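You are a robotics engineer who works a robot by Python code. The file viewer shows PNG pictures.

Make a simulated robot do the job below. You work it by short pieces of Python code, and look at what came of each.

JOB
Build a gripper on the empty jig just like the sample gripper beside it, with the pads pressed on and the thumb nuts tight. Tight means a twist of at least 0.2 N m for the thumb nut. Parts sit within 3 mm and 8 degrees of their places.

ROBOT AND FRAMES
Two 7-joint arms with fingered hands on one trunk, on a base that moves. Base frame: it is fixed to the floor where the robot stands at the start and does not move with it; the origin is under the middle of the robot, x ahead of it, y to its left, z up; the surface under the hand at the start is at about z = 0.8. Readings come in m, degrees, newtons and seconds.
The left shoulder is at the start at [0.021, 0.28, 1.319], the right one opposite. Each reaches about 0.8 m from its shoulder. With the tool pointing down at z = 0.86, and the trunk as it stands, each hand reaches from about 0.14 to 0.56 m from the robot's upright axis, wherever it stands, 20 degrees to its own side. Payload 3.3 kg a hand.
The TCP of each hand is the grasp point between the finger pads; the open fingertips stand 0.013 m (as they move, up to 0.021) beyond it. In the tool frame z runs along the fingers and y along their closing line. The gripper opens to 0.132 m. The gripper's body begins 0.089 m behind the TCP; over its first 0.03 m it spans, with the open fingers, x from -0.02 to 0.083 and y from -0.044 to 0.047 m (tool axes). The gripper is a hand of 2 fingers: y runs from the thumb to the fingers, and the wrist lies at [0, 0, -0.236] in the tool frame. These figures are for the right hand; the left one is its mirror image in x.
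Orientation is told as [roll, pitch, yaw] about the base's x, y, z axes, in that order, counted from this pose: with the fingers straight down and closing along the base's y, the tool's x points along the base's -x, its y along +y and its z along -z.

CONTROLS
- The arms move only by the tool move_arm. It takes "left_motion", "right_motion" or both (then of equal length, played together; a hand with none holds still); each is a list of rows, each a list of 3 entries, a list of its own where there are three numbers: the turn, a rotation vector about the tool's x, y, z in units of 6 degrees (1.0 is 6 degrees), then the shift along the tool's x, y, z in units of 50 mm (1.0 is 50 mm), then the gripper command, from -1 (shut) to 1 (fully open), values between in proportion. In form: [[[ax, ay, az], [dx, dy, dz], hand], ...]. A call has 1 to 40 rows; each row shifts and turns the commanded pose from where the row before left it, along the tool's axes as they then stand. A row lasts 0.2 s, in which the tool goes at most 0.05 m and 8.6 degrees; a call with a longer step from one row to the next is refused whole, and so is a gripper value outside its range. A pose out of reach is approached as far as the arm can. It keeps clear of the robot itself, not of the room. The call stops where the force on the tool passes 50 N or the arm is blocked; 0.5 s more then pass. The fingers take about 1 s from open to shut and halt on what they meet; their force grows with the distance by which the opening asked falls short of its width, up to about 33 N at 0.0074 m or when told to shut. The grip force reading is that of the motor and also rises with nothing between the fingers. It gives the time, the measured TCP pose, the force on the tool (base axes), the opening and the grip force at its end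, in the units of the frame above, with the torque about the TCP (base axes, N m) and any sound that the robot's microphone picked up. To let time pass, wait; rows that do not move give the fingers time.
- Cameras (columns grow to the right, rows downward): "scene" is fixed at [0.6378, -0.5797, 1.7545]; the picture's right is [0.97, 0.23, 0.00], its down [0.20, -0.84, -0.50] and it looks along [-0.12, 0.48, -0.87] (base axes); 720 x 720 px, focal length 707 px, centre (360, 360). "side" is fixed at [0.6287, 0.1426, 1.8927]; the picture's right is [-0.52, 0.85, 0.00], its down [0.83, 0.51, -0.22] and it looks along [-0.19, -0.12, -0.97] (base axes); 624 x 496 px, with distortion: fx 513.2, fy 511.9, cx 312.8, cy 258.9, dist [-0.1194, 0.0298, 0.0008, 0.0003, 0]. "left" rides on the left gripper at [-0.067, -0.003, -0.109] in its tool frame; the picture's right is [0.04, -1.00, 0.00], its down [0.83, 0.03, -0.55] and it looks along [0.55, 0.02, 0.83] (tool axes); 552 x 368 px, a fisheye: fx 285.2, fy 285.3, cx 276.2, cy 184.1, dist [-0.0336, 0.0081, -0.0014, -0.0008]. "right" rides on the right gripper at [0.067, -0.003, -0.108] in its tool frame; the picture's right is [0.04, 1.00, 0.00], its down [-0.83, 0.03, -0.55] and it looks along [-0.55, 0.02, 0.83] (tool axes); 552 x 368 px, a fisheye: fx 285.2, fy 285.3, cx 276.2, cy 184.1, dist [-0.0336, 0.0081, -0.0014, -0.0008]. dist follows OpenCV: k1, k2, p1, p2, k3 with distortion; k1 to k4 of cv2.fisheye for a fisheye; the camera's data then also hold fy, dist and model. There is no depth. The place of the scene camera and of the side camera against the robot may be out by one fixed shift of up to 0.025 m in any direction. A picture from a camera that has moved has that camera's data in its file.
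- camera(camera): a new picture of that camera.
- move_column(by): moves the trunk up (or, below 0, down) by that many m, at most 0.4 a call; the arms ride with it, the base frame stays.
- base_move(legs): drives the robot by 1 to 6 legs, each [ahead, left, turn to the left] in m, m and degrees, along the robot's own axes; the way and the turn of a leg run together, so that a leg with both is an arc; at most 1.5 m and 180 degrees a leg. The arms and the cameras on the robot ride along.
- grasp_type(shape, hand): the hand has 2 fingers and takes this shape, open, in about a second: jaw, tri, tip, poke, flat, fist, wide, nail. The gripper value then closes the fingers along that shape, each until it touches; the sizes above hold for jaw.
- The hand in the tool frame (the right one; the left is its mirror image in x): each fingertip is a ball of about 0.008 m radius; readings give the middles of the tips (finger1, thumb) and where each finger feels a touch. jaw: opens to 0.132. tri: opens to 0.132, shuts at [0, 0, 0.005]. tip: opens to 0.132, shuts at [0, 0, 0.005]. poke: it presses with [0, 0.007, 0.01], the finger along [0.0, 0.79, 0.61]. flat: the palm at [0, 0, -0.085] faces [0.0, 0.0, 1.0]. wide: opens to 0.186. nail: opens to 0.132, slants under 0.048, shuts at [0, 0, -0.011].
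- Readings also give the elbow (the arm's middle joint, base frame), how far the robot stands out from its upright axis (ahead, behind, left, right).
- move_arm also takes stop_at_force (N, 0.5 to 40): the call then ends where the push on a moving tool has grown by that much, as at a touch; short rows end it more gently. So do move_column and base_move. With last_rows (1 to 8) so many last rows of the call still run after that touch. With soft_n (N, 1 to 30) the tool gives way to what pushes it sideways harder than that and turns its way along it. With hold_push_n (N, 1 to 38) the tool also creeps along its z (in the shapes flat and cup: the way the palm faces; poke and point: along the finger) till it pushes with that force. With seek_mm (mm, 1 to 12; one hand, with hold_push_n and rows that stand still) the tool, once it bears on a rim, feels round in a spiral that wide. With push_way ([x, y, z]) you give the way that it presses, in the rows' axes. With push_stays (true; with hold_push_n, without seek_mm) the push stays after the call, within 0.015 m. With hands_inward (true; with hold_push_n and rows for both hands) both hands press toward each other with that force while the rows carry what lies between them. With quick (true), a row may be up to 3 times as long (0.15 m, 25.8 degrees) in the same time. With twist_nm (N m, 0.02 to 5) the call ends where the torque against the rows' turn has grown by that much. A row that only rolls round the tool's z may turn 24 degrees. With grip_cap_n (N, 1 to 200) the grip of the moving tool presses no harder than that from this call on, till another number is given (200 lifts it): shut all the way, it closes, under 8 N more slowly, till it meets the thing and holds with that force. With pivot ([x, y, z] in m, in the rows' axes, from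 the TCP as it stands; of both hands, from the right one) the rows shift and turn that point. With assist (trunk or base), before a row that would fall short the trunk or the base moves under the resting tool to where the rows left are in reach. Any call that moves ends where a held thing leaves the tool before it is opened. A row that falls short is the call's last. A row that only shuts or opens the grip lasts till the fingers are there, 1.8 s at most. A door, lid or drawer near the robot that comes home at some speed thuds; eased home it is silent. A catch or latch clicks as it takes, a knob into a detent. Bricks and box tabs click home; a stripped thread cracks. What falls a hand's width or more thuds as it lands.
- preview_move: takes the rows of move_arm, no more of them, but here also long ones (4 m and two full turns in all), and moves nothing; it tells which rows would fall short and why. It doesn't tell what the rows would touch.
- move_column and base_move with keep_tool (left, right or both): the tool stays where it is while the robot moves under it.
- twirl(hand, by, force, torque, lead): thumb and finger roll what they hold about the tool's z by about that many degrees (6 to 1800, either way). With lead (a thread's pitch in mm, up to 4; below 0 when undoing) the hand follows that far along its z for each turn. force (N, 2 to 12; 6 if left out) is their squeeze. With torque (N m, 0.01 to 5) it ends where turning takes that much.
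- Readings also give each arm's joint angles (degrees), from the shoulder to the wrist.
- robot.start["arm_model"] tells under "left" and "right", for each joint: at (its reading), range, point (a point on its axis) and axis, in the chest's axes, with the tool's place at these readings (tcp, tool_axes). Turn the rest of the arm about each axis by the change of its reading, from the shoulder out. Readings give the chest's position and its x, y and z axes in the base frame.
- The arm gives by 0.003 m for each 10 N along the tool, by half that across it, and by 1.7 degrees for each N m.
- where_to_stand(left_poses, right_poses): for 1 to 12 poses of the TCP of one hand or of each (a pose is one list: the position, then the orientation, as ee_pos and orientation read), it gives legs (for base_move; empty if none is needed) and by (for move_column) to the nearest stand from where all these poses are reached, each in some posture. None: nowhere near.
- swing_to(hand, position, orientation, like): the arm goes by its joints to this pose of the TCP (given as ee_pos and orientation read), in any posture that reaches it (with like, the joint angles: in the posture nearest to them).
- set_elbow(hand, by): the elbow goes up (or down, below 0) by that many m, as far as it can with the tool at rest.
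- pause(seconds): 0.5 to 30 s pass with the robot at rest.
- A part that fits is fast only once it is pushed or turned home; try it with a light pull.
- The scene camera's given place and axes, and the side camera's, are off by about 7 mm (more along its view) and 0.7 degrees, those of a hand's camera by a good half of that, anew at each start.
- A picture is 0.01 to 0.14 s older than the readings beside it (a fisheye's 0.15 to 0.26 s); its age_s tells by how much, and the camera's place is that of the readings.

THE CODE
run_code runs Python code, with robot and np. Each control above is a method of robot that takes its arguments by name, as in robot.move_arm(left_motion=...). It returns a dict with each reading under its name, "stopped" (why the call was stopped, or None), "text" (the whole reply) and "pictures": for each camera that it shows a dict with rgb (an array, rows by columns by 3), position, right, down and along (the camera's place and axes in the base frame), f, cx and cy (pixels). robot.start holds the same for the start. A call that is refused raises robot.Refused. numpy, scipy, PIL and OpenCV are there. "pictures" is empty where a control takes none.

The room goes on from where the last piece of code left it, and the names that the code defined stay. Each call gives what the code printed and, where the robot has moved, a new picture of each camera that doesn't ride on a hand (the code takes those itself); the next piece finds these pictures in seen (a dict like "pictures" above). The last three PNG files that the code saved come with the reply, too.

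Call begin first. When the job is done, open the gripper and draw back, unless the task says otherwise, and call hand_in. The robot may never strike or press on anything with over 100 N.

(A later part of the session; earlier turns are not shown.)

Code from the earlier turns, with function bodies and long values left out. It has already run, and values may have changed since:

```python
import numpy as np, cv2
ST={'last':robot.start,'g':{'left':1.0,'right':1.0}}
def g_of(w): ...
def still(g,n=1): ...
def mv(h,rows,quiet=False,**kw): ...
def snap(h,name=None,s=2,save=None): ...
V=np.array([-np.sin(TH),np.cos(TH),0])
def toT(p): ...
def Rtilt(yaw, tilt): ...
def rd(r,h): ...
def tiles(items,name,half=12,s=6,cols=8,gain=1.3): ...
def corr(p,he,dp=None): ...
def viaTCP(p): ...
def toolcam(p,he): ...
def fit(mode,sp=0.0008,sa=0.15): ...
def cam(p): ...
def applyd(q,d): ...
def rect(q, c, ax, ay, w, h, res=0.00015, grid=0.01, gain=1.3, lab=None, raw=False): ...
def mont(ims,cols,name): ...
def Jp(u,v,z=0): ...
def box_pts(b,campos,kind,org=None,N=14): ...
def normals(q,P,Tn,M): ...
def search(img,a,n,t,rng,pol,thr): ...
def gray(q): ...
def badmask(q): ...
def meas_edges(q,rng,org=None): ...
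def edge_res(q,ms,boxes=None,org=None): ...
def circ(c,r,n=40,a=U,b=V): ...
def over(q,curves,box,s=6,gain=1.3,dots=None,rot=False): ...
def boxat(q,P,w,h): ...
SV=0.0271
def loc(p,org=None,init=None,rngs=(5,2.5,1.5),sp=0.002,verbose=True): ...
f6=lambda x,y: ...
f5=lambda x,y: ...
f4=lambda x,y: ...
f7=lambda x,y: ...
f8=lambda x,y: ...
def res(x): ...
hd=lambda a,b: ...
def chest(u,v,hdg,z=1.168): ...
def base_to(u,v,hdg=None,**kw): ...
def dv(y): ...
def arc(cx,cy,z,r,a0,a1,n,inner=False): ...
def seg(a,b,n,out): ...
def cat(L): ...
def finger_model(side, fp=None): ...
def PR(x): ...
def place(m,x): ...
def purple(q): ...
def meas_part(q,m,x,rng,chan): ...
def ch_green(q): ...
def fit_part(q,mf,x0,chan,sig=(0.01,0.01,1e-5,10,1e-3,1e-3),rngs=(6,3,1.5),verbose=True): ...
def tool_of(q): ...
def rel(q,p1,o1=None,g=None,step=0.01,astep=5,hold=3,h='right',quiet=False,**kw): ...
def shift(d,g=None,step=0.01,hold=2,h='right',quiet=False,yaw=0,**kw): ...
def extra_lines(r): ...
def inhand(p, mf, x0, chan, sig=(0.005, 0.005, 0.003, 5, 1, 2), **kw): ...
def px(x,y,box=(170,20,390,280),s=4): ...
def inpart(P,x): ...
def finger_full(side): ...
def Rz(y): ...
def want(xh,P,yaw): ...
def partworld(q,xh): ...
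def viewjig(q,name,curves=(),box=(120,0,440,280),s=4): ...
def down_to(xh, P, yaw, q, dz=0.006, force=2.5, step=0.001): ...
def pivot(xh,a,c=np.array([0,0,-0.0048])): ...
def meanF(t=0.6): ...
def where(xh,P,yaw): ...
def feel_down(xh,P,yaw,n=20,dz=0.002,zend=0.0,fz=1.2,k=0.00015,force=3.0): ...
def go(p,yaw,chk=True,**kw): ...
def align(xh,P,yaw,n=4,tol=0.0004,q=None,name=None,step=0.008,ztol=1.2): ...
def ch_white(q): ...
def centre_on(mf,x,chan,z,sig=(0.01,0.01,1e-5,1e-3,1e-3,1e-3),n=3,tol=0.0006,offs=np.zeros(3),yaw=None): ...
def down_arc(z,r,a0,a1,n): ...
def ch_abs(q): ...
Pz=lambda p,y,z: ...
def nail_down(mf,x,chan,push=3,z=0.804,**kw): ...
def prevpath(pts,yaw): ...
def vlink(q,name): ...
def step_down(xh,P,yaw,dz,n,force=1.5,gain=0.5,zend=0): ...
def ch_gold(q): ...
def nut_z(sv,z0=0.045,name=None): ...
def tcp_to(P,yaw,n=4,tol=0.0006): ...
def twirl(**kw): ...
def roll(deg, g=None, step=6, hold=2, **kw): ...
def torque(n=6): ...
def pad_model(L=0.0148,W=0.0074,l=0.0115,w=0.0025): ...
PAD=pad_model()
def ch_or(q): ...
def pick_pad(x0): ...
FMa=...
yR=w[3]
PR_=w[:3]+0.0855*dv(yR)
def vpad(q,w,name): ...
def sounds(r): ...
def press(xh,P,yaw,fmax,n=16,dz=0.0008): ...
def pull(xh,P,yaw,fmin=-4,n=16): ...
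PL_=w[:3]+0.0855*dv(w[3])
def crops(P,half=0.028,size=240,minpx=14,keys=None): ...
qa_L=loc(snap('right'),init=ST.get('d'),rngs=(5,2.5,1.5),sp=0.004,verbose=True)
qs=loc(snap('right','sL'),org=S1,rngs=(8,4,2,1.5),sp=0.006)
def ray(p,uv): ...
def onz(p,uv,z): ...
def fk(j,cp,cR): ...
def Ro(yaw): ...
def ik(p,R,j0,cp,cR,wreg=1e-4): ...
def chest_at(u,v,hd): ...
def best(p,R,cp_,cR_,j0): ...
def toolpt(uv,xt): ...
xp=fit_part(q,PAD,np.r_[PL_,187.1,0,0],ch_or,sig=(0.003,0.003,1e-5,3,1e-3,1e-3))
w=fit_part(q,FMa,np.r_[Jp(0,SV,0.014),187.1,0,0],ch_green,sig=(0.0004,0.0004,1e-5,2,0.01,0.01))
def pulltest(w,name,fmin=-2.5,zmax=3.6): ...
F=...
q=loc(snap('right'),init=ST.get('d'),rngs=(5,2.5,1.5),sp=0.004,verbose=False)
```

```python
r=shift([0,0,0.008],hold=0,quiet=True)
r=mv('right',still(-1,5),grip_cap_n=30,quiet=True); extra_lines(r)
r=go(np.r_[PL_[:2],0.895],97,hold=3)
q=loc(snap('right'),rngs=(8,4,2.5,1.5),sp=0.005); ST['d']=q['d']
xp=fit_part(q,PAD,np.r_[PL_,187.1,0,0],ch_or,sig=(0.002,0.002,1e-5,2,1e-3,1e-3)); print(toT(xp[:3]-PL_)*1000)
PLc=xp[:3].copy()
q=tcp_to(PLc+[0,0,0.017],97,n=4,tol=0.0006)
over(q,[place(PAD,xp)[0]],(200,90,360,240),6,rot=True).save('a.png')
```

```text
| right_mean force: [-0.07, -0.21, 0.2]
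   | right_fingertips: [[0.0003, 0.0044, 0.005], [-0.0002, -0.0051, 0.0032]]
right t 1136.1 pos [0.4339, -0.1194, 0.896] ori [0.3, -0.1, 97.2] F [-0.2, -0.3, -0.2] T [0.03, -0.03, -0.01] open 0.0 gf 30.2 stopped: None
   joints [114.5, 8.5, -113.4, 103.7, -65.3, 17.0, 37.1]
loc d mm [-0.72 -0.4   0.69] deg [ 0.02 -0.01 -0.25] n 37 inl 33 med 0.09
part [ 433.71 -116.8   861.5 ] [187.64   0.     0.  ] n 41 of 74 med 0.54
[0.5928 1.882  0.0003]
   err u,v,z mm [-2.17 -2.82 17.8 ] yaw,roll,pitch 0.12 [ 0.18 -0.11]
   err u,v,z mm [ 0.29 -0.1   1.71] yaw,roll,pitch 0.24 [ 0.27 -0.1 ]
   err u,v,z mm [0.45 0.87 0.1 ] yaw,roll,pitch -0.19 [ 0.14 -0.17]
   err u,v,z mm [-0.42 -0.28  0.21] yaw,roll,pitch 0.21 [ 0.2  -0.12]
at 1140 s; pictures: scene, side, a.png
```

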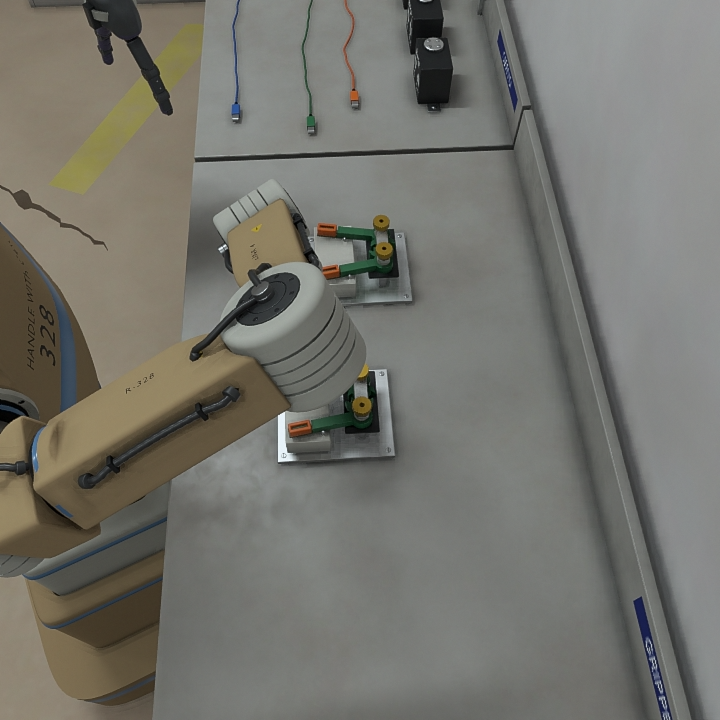

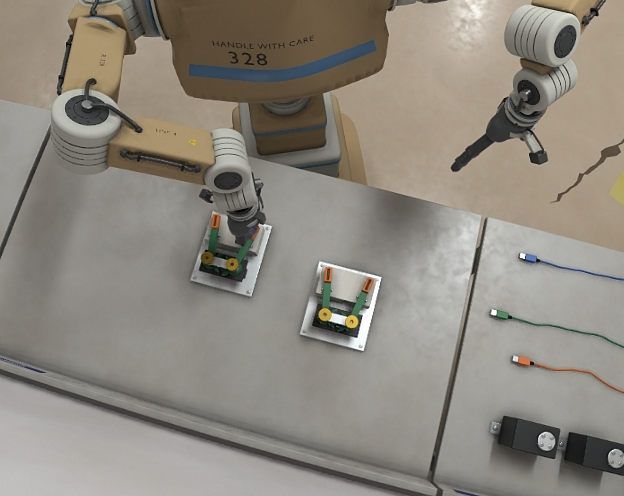

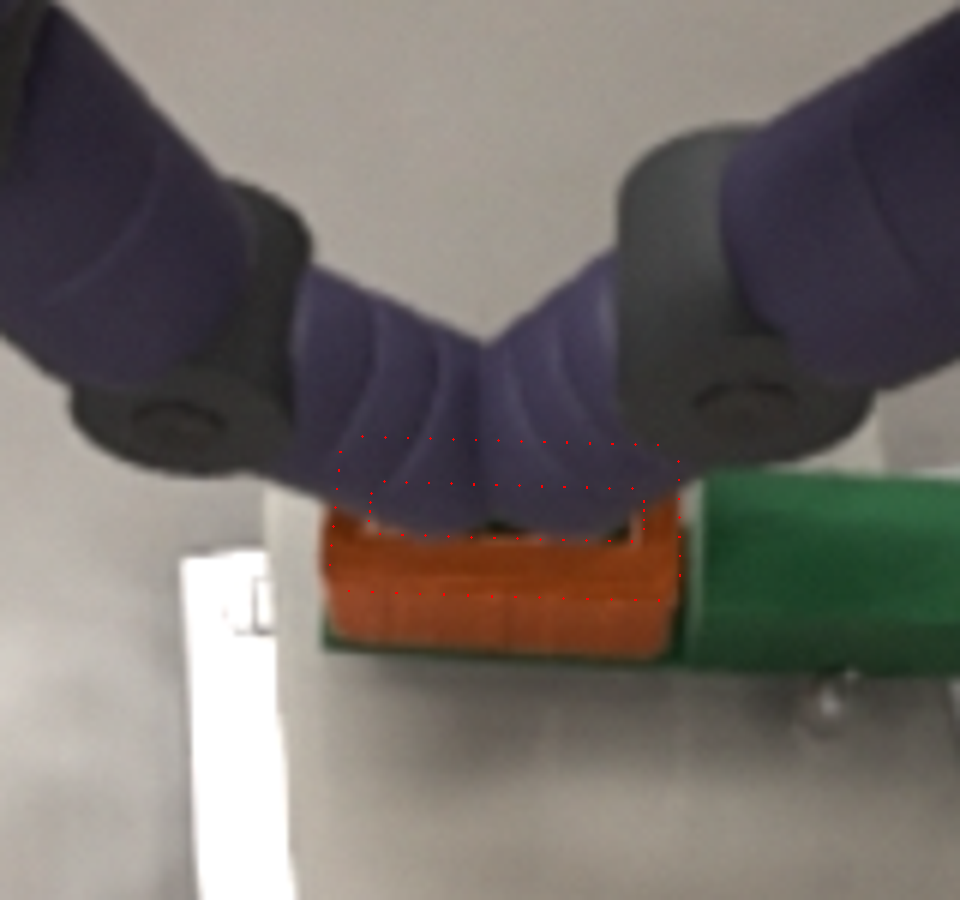

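```python
def toppress(P,fmax,name=None,n=30):
    F=np.zeros(3); q0=None
    for i in range(n):
        lat=np.clip(F[:2]*0.0001,-0.0004,0.0004) if np.hypot(*F[:2])>1.0 else np.zeros(2)
        r=shift(np.r_[lat,-0.0014],hold=2,quiet=True); s_=sounds(r); st=r['stopped']; F,r=meanF(0.5)
        q=loc(snap('right'),init=ST.get('d'),rngs=(5,2.5,1.5),sp=0.004,verbose=False)
        if q0 is None: q0=q
        print('  tcp',(toT(tool_of(q)[0]-P)*1000).round(1),r['right_ee_pos'][2],'F',toT(F).round(1),r['right_opening'],s_+sounds(r),st or '')
        if F[2]>fmax or st or np.hypot(*F[:2])>10: break
    if name: mont([over(q0,[],(210,100,350,230),5,rot=True,gain=1.2),over(q,[],(210,100,350,230),5,rot=True,gain=1.2)],2,name)
    return q
q=toppress(PLc,34,'a.png')
```

```text
tcp [ 0.1 -1.  15.1] 0.8752 F [ 0.  -0.1  0.6] 0.0 [] 
  tcp [-0.2 -0.8 14.7] 0.8747 F [ 0.  -1.3  4.7] 0.0 [] 
  tcp [-0.6 -0.6 14.4] 0.8749 F [-0.4 -2.   8.1] 0.0 [] 
  tcp [-0.7 -0.5 14.5] 0.8748 F [-0.  -2.3 11.5] 0.0 [] 
  tcp [-0.8 -0.6 14.3] 0.8747 F [-0.  -1.3 13.7] 0.0 [] 
  tcp [-0.5 -0.7 14.1] 0.8746 F [-2.  -0.7 16.4] 0.0 [] 
  tcp [-0.8 -0.7 14. ] 0.8745 F [-1.1 -1.8 21.3] 0.0 [] 
  tcp [-0.5 -0.6 13.8] 0.8745 F [-3.  -2.  24.4] 0.0 [] 
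  tcp [ 0.2 -1.1 11.5] 0.8744 F [-1.2 -2.9 26.5] 0.0 [] 
  tcp [-1.1 -0.7 14. ] 0.8746 F [ 0.8 -1.8 29.2] 0.0 [] 
  tcp [-0.7 -0.8 13.6] 0.8745 F [-0.1 -1.5 31.5] 0.0 [] 
  tcp [-0.9 -0.8 13.5] 0.8744 F [ 0.6 -1.5 34.6] 0.0 []
at 1154 s; pictures: scene, side, a.png
```

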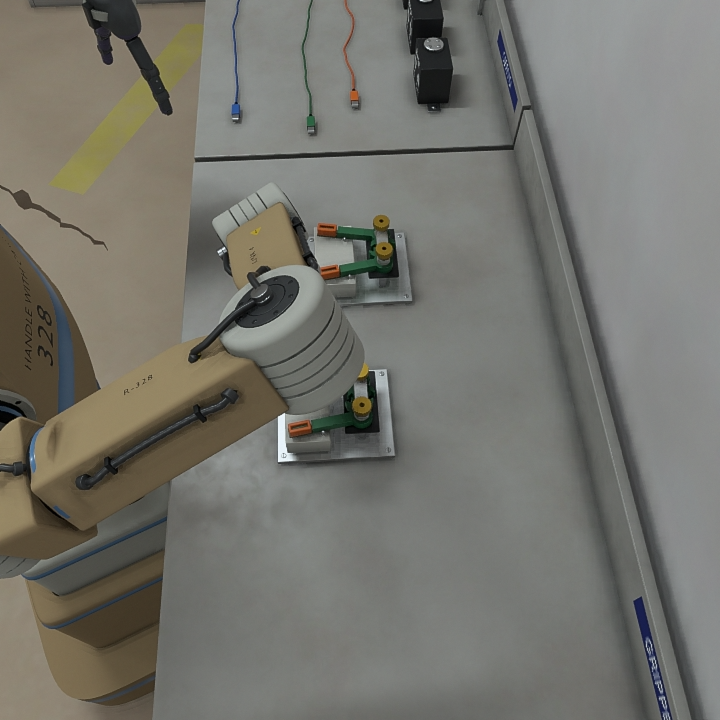

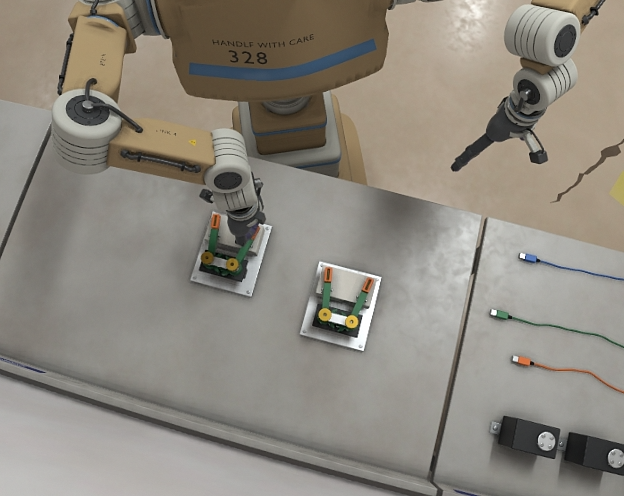

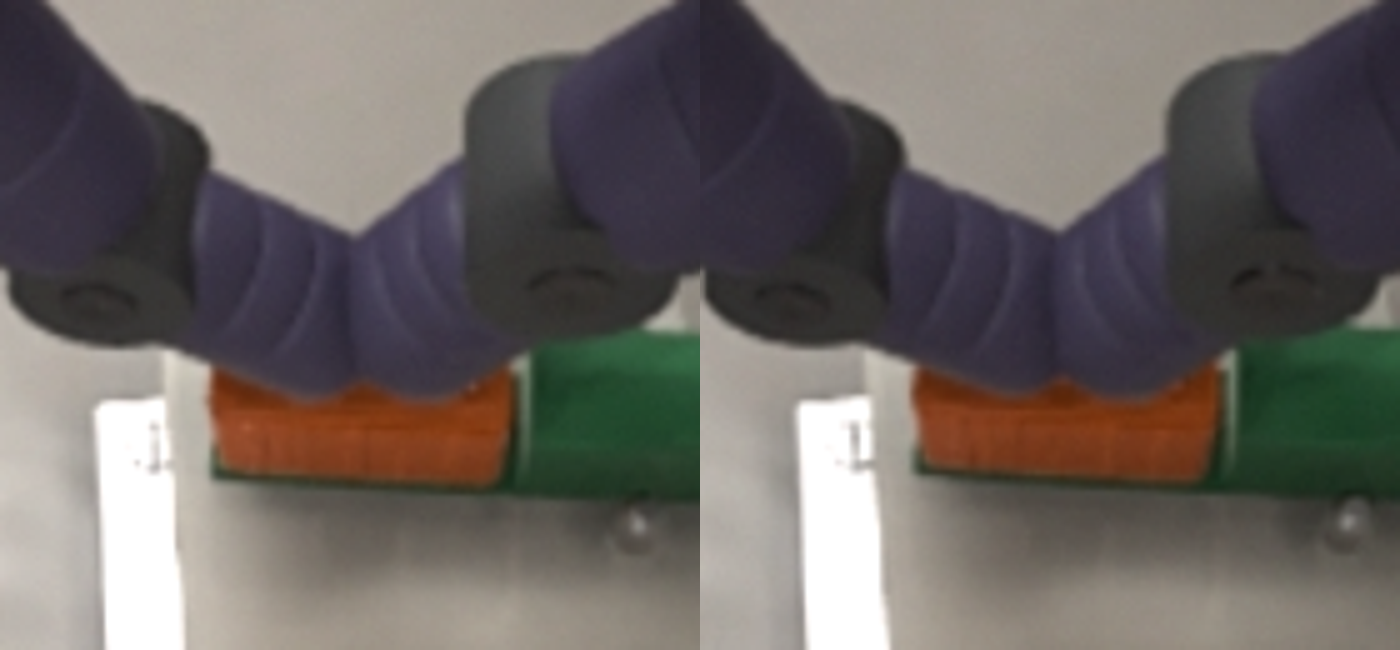

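```python
F,r=meanF(2.0); print(F,sounds(r))
r=shift([0,0,0.03],step=0.004,hold=2); print(sounds(r))
def to_pad(P,yaw):
    r=go(np.r_[P[:2],0.895],yaw,step=0.02)
    r=mv('right',still(g_of(0.026),5),quiet=True)
    r=go(np.r_[P[:2],0.885],yaw,step=0.01,hold=3)
    q=loc(snap('right'),rngs=(8,4,2.5,1.5),sp=0.005); ST['d']=q['d']
    xp=fit_part(q,PAD,np.r_[P,yaw,0,0],ch_or,sig=(0.003,0.003,1e-5,3,1e-3,1e-3)); print(toT(xp[:3]-P)*1000)
    q=tcp_to(xp[:3]+[0,0,0.0015],xp[3],n=5,tol=0.0005); return q
q=to_pad(PL_,187.1)
def pulltest(name,fmin=-3.0,zmax=3.0):
    r=mv('right',still(-1,5),grip_cap_n=22,quiet=True); F,r=meanF(1.0); print('gripped',F,r['right_opening'])
    q0=loc(snap('right'),init=ST.get('d'),rngs=(5,2.5,1.5),sp=0.004,verbose=False); z0=tool_of(q0)[0][2]
    for i in range(10):
        lat=np.clip(F[:2]*0.0001,-0.0003,0.0003) if np.hypot(*F[:2])>0.8 else np.zeros(2)
        r=shift(np.r_[lat,0.0006],hold=2,quiet=True); s_=sounds(r); F,r=meanF(1.0)
        q=loc(snap('right'),init=ST.get('d'),rngs=(5,2.5,1.5),sp=0.004,verbose=False); dz=(tool_of(q)[0][2]-z0)*1000
        print('  up',round(dz,2),r['right_ee_pos'][2],'F',toT(F).round(1),s_)
        if F[2]<fmin or dz>zmax: break
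    mont([over(q0,[],(235,70,325,220),7,rot=True,gain=1.3),over(q,[],(235,70,325,220),7,rot=True,gain=1.3)],2,name)
    return dz
dz=pulltest('a.png')
```

```text
[ 1.06 -1.26 34.22] []
right t 1158.4 pos [0.435, -0.1194, 0.8919] ori [0.1, -0.1, 97.3] F [0.5, 0.3, -0.8] T [0.05, 0.0, -0.01] open 0.0 gf 30.0 stopped: None
[]
right t 1161.4 pos [0.431, -0.1187, 0.8923] ori [-0.1, -0.2, -172.7] F [0.0, 0.1, -0.6] T [0.01, -0.03, -0.01] open 0.0 gf 29.9 stopped: None
   joints [121.5, 4.2, -125.1, 105.2, -51.1, 20.5, -48.4]
right t 1164.1 pos [0.4351, -0.1187, 0.8843] ori [0.3, 0.3, -172.9] F [-0.5, 0.0, 0.3] T [0.04, -0.04, -0.02] open 0.0258 gf 0.1 stopped: None
   joints [120.6, 3.6, -125.7, 104.6, -51.3, 19.7, -48.4]
loc d mm [ 0.64  0.31 -0.21] deg [ 0.01  0.04 -0.32] n 34 inl 33 med 0.13
part [ 432.97 -116.89  861.5 ] [186.21  -0.    -0.  ] n 62 of 74 med 0.24
[-0.1456  2.0088 -0.0001]
   err u,v,z mm [ 0.91 -1.61 21.46] yaw,roll,pitch 0.67 [0.27 0.33]
   err u,v,z mm [-0.37  0.33  0.38] yaw,roll,pitch 0.25 [-0.13  0.24]
gripped [ 0.39 -0.4   0.12] 0.0106
  up 0.59 0.8643 F [ 1.5 -1.  -0.3] []
  up 0.25 0.8639 F [-0.3 -0.   0.2] []
  up 0.86 0.8655 F [-1.7  0.8 -0.3] []
  up 1.33 0.866 F [-2.2  0.6 -1. ] []
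  up 1.87 0.865 F [ 0.8 -0.4 -1.9] []
  up 1.96 0.8648 F [-0.7  0.2 -2. ] []
  up 2.67 0.8653 F [ 0.8 -0.6 -4.6] []
at 1181 s; pictures: scene, side, a.png
```

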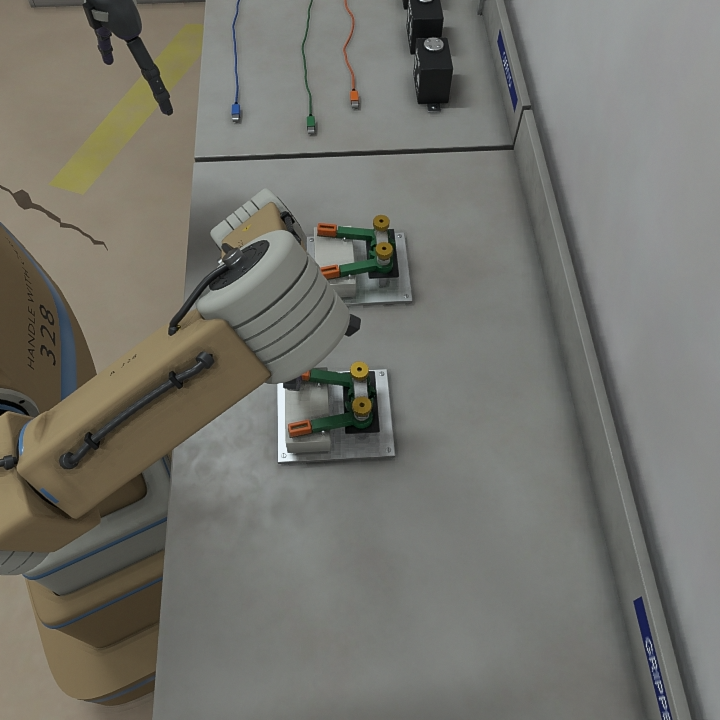

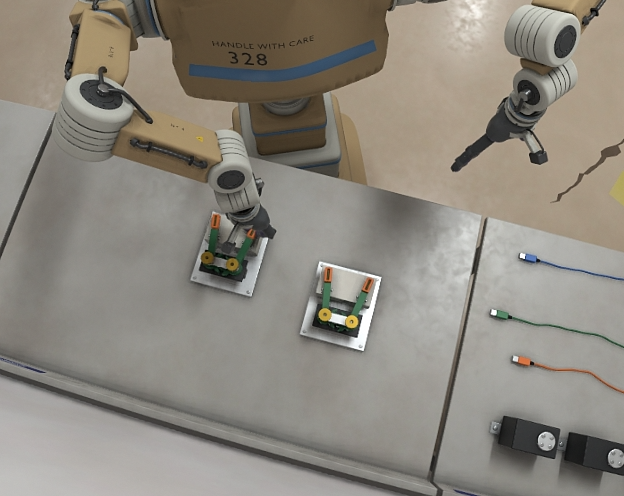

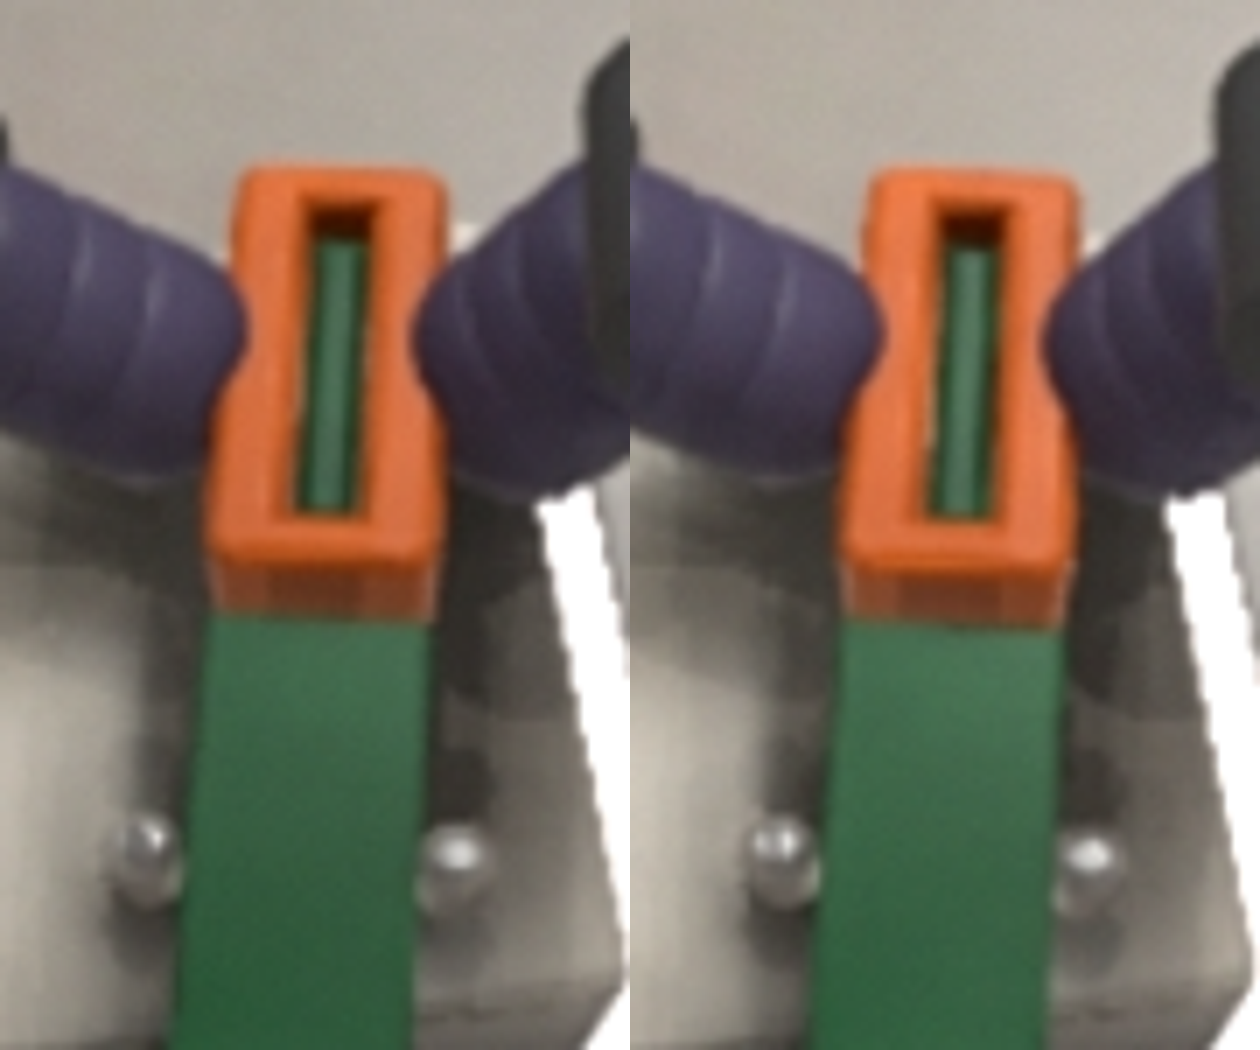

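```python
def setdown():
    F,r=meanF(0.5)
    for i in range(10):
        lat=np.clip(F[:2]*0.0001,-0.0003,0.0003) if np.hypot(*F[:2])>0.8 else np.zeros(2)
        r=shift(np.r_[lat,-0.0009],hold=2,quiet=True); F,r=meanF(0.6); print('  F',toT(F).round(1),sounds(r))
        if F[2]>1.5: break
    r=mv('right',still(g_of(0.026),6),quiet=True); print('open',r['right_opening'])
    r=shift([0,0,0.036],step=0.01,hold=1,quiet=True)
def to_top(P,yaw):
    r=mv('right',still(-1,5),grip_cap_n=30,quiet=True)
    r=go(np.r_[P[:2],0.897],yaw-90,hold=3)
    q=loc(snap('right'),rngs=(8,4,2.5,1.5),sp=0.005); ST['d']=q['d']
    xp=fit_part(q,PAD,np.r_[P,yaw,0,0],ch_or,sig=(0.002,0.002,1e-5,2,1e-3,1e-3)); print(toT(xp[:3]-P)*1000)
    Pc=(xp[:3]+P)/2
    q=tcp_to(Pc+[0,0,0.0175],yaw-90,n=4,tol=0.0006); return q,Pc,xp
setdown()
q,PRc,xp=to_top(PR_,yR)
over(q,[place(PAD,xp)[0]],(200,90,360,240),6,rot=True).save('a.png')
```

```text
F [ 0.3  0.3 -0.1] []
  F [-0.8  0.4  0.4] []
  F [0.3 0.2 0.1] []
  F [0.2 0.1 0. ] []
  F [-0.6  0.1 -0.1] []
  F [ 0.1 -0.4  1.3] []
  F [-0.6  0.4  3. ] []
open 0.0274
right t 1198.4 pos [0.4581, -0.1997, 0.8981] ori [0.0, 0.0, 116.5] F [0.1, 0.4, -0.2] T [0.0, -0.02, 0.01] open 0.0003 gf 29.5 stopped: None
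   joints [121.8, 21.7, -121.6, 122.0, -59.2, 13.3, 19.6]
loc d mm [ 0.65 -0.49  0.26] deg [-0.03  0.01 -0.29] n 44 inl 43 med 0.19
part [ 457.09 -196.87  861.5 ] [207.29   0.    -0.  ] n 51 of 74 med 0.65
[-0.5393  1.0121  0.0003]
   err u,v,z mm [-0.21 -2.95 19.28] yaw,roll,pitch -0.43 [-0.06  0.06]
   err u,v,z mm [ 1.66  0.43 -0.28] yaw,roll,pitch -0.1 [-0.18 -0.02]
   err u,v,z mm [0.45 0.73 0.04] yaw,roll,pitch -0.19 [-0.07 -0.08]
   err u,v,z mm [0.34 0.86 0.22] yaw,roll,pitch -0.31 [-0.07 -0.07]
   err u,v,z mm [-0.16  1.16  0.2 ] yaw,roll,pitch -0.44 [-0.07 -0.07]
at 1203 s; pictures: scene, side, a.png
```

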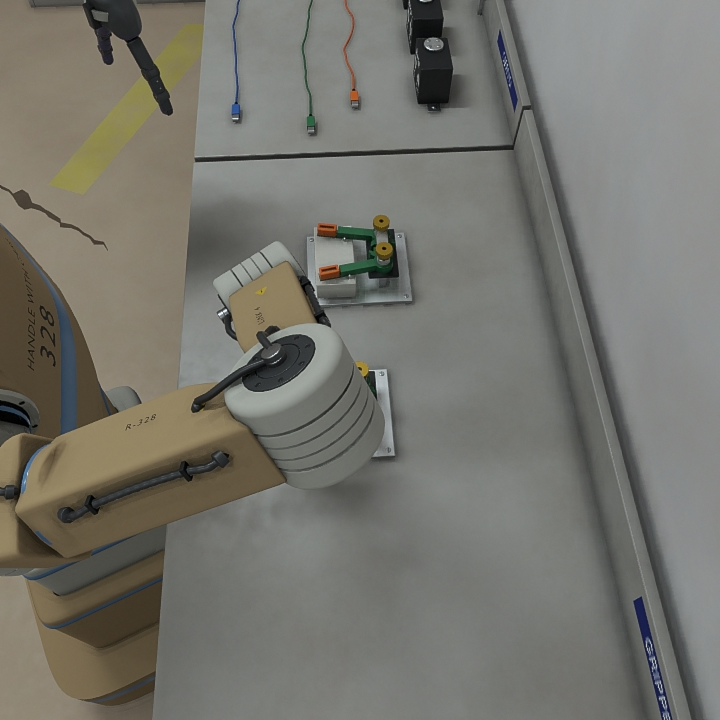

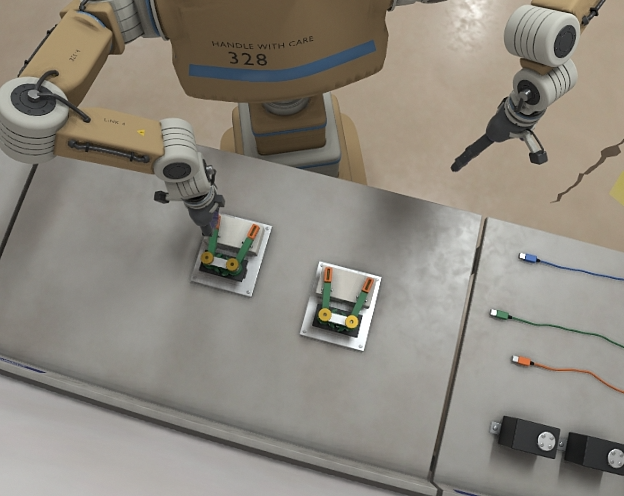

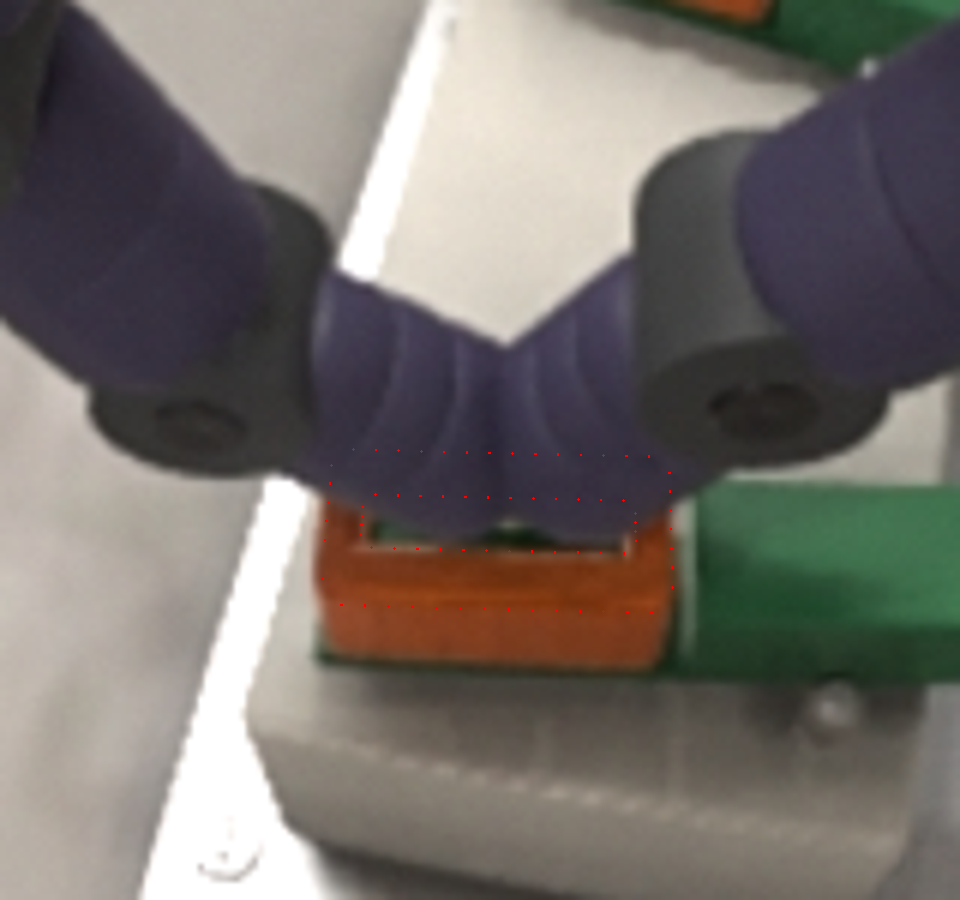

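```python
q=toppress(PRc,34,'b.png')
F,r=meanF(2.0); print(F,sounds(r))
r=shift([0,0,0.034],step=0.004,hold=2,quiet=True)
q=to_pad(PR_,yR)
dz=pulltest('a.png',fmin=-2.0,zmax=3.2)
F,r=meanF(3.0); print('held 3 s',toT(F).round(1),r['right_ee_pos'])
```

```text
tcp [-0.7  1.3 15.7] 0.8774 F [-0.4 -0.1 -0.1] 0.0003 [] 
  tcp [-0.   0.4 14.6] 0.8762 F [-0.3 -0.1  1.1] 0.0003 [] 
  tcp [-0.5  0.1 14.7] 0.876 F [0.2 0.4 2.7] 0.0003 [] 
  tcp [-0.7 -0.  14.3] 0.874 F [0.3 0.9 7.7] 0.0003 [] 
  tcp [-0.6  0.3 14.3] 0.8739 F [-1.7 -1.5 11.6] 0.0003 [] 
  tcp [-0.2  0.4 13.6] 0.8738 F [-1.6 -2.1 17.2] 0.0003 [] 
  tcp [-0.3  0.4 13.5] 0.8737 F [-0.7 -1.1 19.7] 0.0003 [] 
  tcp [-0.5  0.5 13.8] 0.8736 F [-0.4  0.2 24.5] 0.0003 [] 
  tcp [-0.2  0.5 13.4] 0.8752 F [-1.  -1.7 27.7] 0.0003 [] 
  tcp [-0.1  0.5 13.3] 0.8751 F [-0.6 -0.2 30.7] 0.0003 [] 
  tcp [ 0.1  0.7 13.2] 0.8749 F [-1.  -0.5 32.9] 0.0003 [] 
  tcp [-0.1  0.9 13.1] 0.8748 F [-0.3 -2.8 35.6] 0.0003 [] 
[ 1.15 -2.5  35.71] []
right t 1224.9 pos [0.4585, -0.1976, 0.8951] ori [0.2, -0.2, -153.0] F [0.5, -0.7, 0.0] T [0.01, 0.01, -0.02] open 0.0003 gf 29.8 stopped: None
   joints [125.1, 18.4, -127.9, 121.3, -52.4, 14.6, -70.0]
right t 1227.7 pos [0.4578, -0.1972, 0.8846] ori [-0.2, -0.1, -153.2] F [0.3, -0.4, -0.6] T [0.0, -0.01, 0.01] open 0.027 gf 0.0 stopped: None
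   joints [121.8, 19.7, -125.6, 121.0, -54.9, 12.2, -70.5]
loc d mm [0.68 0.99 0.06] deg [-0.    0.02 -0.14] n 44 inl 43 med 0.13
part [ 457.38 -198.76  861.5 ] [207.13  -0.    -0.  ] n 62 of 74 med 0.27
[-0.8078 -0.8827 -0.    ]
   err u,v,z mm [ 1.3   2.35 22.11] yaw,roll,pitch -0.44 [-0.22 -0.15]
   err u,v,z mm [ 0.64 -0.29 -0.78] yaw,roll,pitch 0.04 [-0.04  0.26]
   err u,v,z mm [ 0.44 -0.13  0.26] yaw,roll,pitch 0.11 [-0.06  0.28]
gripped [ 1.16  1.67 -0.04] 0.0115
  up 0.78 0.8639 F [ 2.   0.6 -0.2] []
  up 1.79 0.8648 F [-0.7  0.4 -1. ] []
  up 2.14 0.8651 F [ 1.   2.2 -1.9] []
  up 2.33 0.8655 F [-0.   1.3 -2.2] []
held 3 s [-1.3  0.6 -2.4] [0.4577, -0.1985, 0.8655]
at 1243 s; pictures: scene, side, b.png, a.png
```

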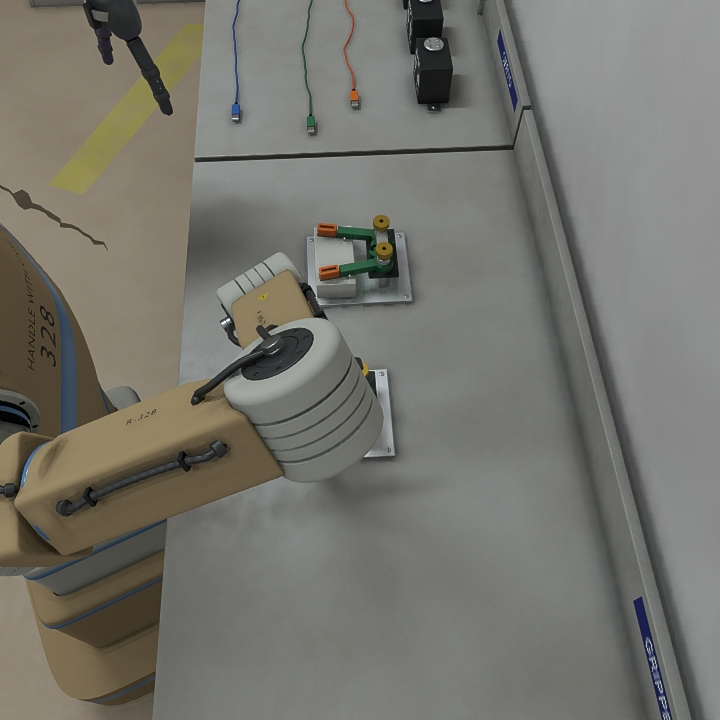

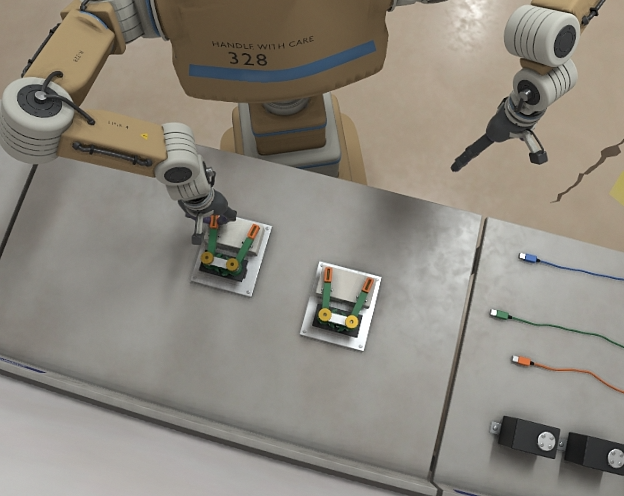

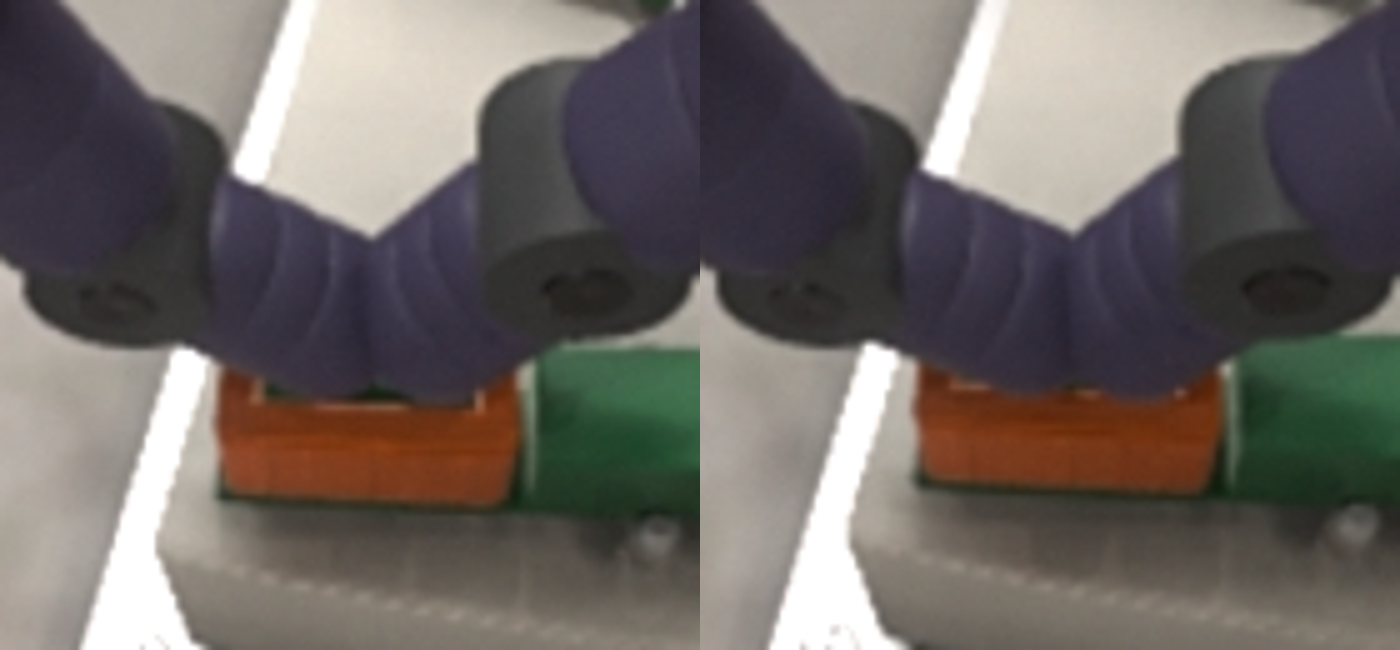

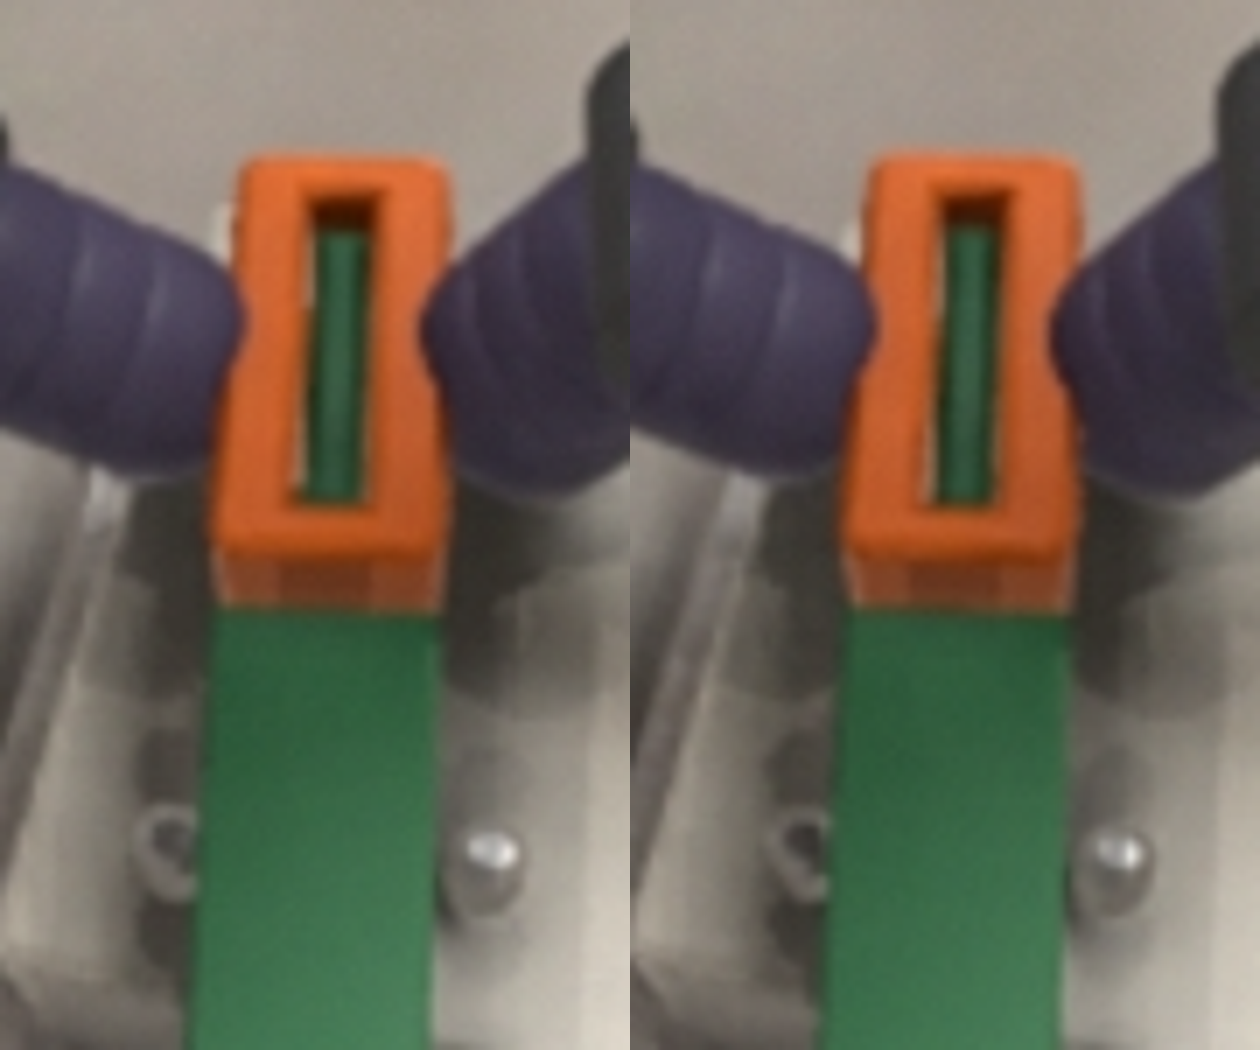

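```python
setdown()
q,PRc,xp=to_top(PR_,yR)
q=toppress(PRc,33,'a.png')
F,r=meanF(2.0); print(F,sounds(r))
r=shift([0,0,0.036],step=0.004,hold=2,quiet=True)
```

```text
F [ 0.6 -0.1 -0.8] []
  F [ 1.3  0.3 -0.4] []
  F [ 0.7  0.1 -0.2] []
  F [ 1.2 -0.2  1.7] []
open 0.0261
right t 1257.5 pos [0.4571, -0.1975, 0.8963] ori [0.2, 0.3, 117.0] F [-0.3, 0.1, -0.2] T [0.02, 0.03, 0.0] open 0.0 gf 29.8 stopped: None
   joints [118.4, 22.3, -117.7, 120.5, -63.4, 12.8, 18.3]
loc d mm [-0.11  0.03  0.35] deg [-0.03 -0.01 -0.57] n 41 inl 32 med 0.23
part [ 456.98 -197.42  861.5 ] [206.35   0.    -0.  ] n 54 of 74 med 0.58
[-0.7988  0.5096  0.0003]
   err u,v,z mm [ 0.08  0.04 17.62] yaw,roll,pitch -0.13 [0.16 0.29]
   err u,v,z mm [ 1.78 -1.46 -1.46] yaw,roll,pitch 0.27 [0.19 0.29]
   err u,v,z mm [-0.57  0.04  0.54] yaw,roll,pitch 0.12 [0.15 0.27]
  tcp [-1.1  0.4 17.2] 0.8771 F [0.2 0.1 0.2] 0.0 [] 
  tcp [-1.4  0.4 16.1] 0.8765 F [-0.1  0.2 -0.1] 0.0 [] 
  tcp [-0.8  0.4 14.1] 0.8752 F [ 0.1 -0.3  0.8] 0.0 [] 
  tcp [-1.4  0.7 14.3] 0.8748 F [ 0.8 -0.6  4.8] 0.0 [] 
  tcp [-0.4  0.9 13.5] 0.8747 F [-1.6  0.4  8.8] 0.0 [] 
  tcp [-0.7  1.4 14. ] 0.8751 F [-2.6 -1.6 11.7] 0.0 [] 
  tcp [-0.5  1.5 13.6] 0.8748 F [-0.6 -1.5 13.8] 0.0 [] 
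  tcp [-0.3  2.  13.2] 0.8747 F [-1.8 -0.3 17.1] 0.0 [] 
  tcp [-0.4  2.4 12.9] 0.8759 F [-0.4 -0.8 18.9] 0.0 [] 
  tcp [-0.6  2.4 13.2] 0.8758 F [-1.   0.8 21.6] 0.0 [] 
  tcp [-0.6  2.6 13. ] 0.8758 F [-0.7  0.1 24.7] 0.0 [] 
  tcp [-0.6  2.7 12.4] 0.8755 F [-0.9 -0.5 29.8] 0.0 [] 
  tcp [-0.9  2.7 12.9] 0.8754 F [ 0.2  0.7 32.8] 0.0 [] 
  tcp [-0.7  2.8 12.4] 0.874 F [-1.3  0.4 35.2] 0.0 [] 
[-1.03  0.57 35.41] []
at 1285 s; hardest force stop 51 N; pictures: scene, side, a.png
```

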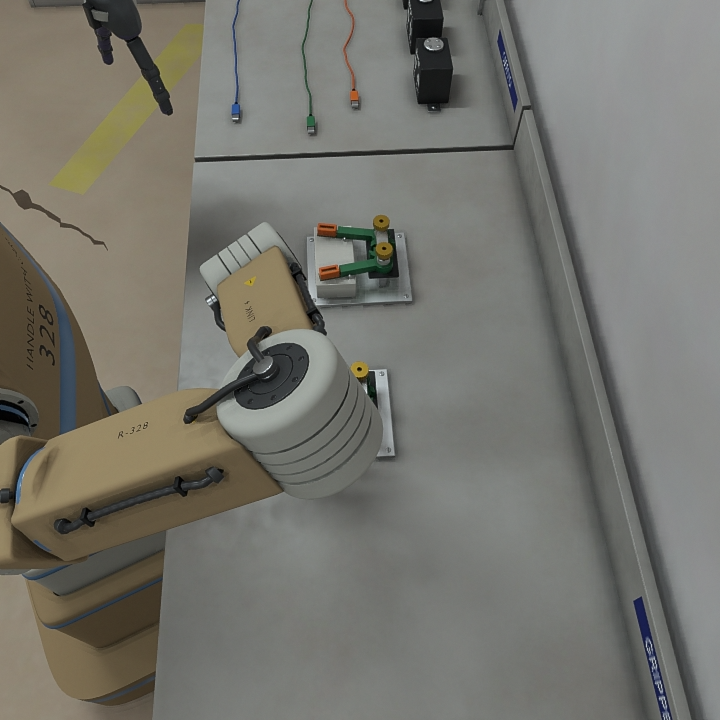

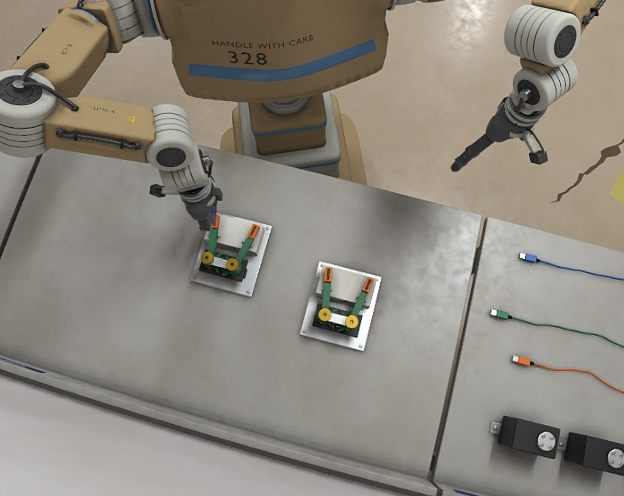

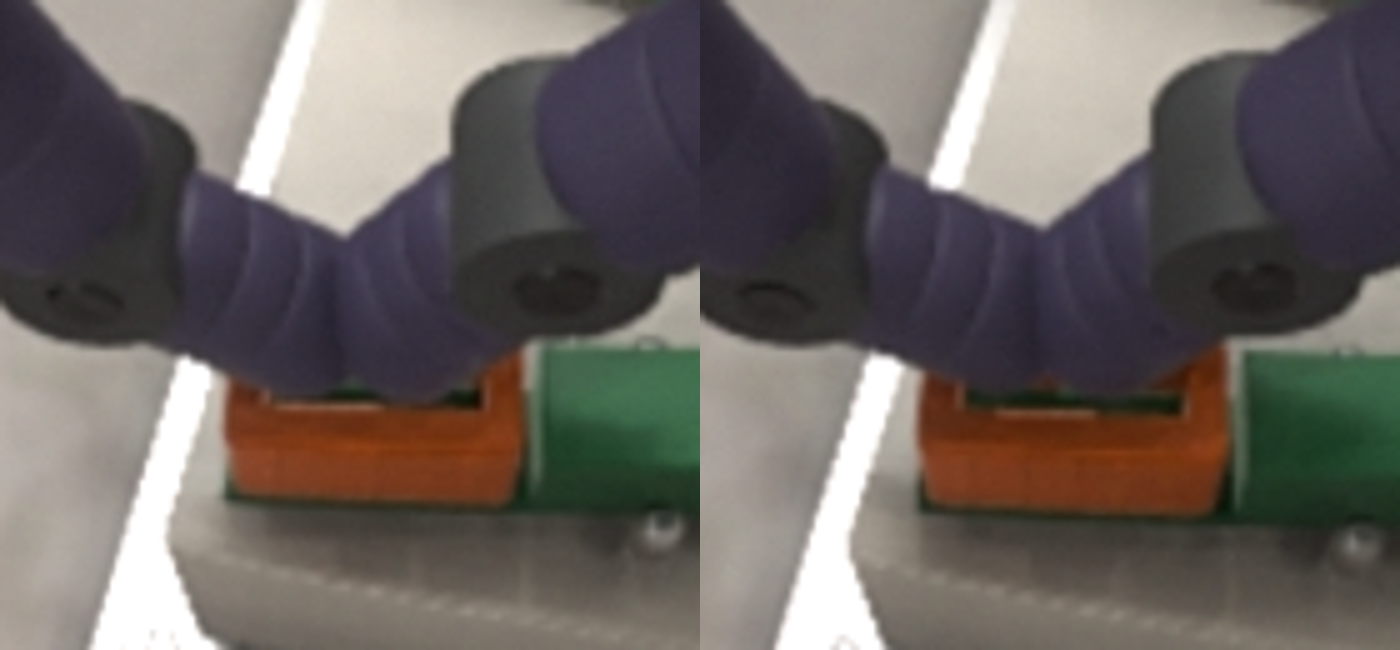

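```python
q,PLc,xp=to_top(PL_+0.001*V,187.0)
q=toppress(PLc,33,'a.png')
F,r=meanF(2.0); print(F,sounds(r))
r=shift([0,0,0.036],step=0.004,hold=2,quiet=True)
```

```text
right t 1287.8 pos [0.4317, -0.116, 0.899] ori [0.2, -0.3, 97.0] F [0.8, 0.0, 0.6] T [-0.01, 0.0, 0.04] open 0.0 gf 29.9 stopped: None
   joints [115.0, 7.8, -114.5, 103.1, -64.0, 17.5, 37.6]
loc d mm [-0.51 -0.7   0.54] deg [ 0.01 -0.01 -0.06] n 40 inl 36 med 0.1
part [ 433.12 -117.32  861.5 ] [186.86  -0.    -0.  ] n 58 of 74 med 0.25
[-0.1225  0.5532  0.0005]
   err u,v,z mm [-1.82  1.16 19.8 ] yaw,roll,pitch -0.07 [ 0.1  -0.27]
   err u,v,z mm [ 1.8  -1.96 -0.43] yaw,roll,pitch -0.35 [ 0.25 -0.25]
   err u,v,z mm [-0.75 -0.02  0.04] yaw,roll,pitch -0.08 [ 0.24 -0.3 ]
   err u,v,z mm [-0.79 -0.05  0.15] yaw,roll,pitch -0.06 [ 0.25 -0.3 ]
   err u,v,z mm [ 0.54  1.07 -0.3 ] yaw,roll,pitch -0.62 [ 0.24 -0.31]
  tcp [ 0.3 -0.3 16.4] 0.8765 F [-0.4 -0.1  0.2] 0.0 [] 
  tcp [ 0.2  0.  14.6] 0.8768 F [ 0.2  0.1 -0.1] 0.0 [] 
  tcp [-0.1  0.4 14.5] 0.8764 F [ 0.2 -0.8  5. ] 0.0 [] 
  tcp [-0.4  0.1 14.3] 0.8748 F [0.3 1.3 7.5] 0.0 [] 
  tcp [-0.4  0.1 14. ] 0.8747 F [ 0.1  0.2 10.8] 0.0 [] 
  tcp [-0.4 -0.  13.8] 0.8745 F [ 0.2  0.7 15.8] 0.0 [] 
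  tcp [-0.4  0.2 13.6] 0.8744 F [-0.5 -1.2 21.5] 0.0 [] 
  tcp [-0.4  0.4 14.1] 0.8743 F [-2.4 -2.1 24.7] 0.0 [] 
  tcp [-0.1  0.5 13.7] 0.8743 F [-2.4 -2.2 27.5] 0.0 [] 
  tcp [-0.2  0.4 13.6] 0.8741 F [-0.9 -0.9 29.6] 0.0 [] 
  tcp [-0.5  0.4 13.7] 0.8741 F [-0.4 -0.5 32.2] 0.0 [] 
  tcp [-0.6  0.4 13.9] 0.874 F [ 1.6 -1.1 34.6] 0.0 [] 
[ 1.11 -0.69 34.39] []
at 1311 s; pictures: scene, side, a.png
```

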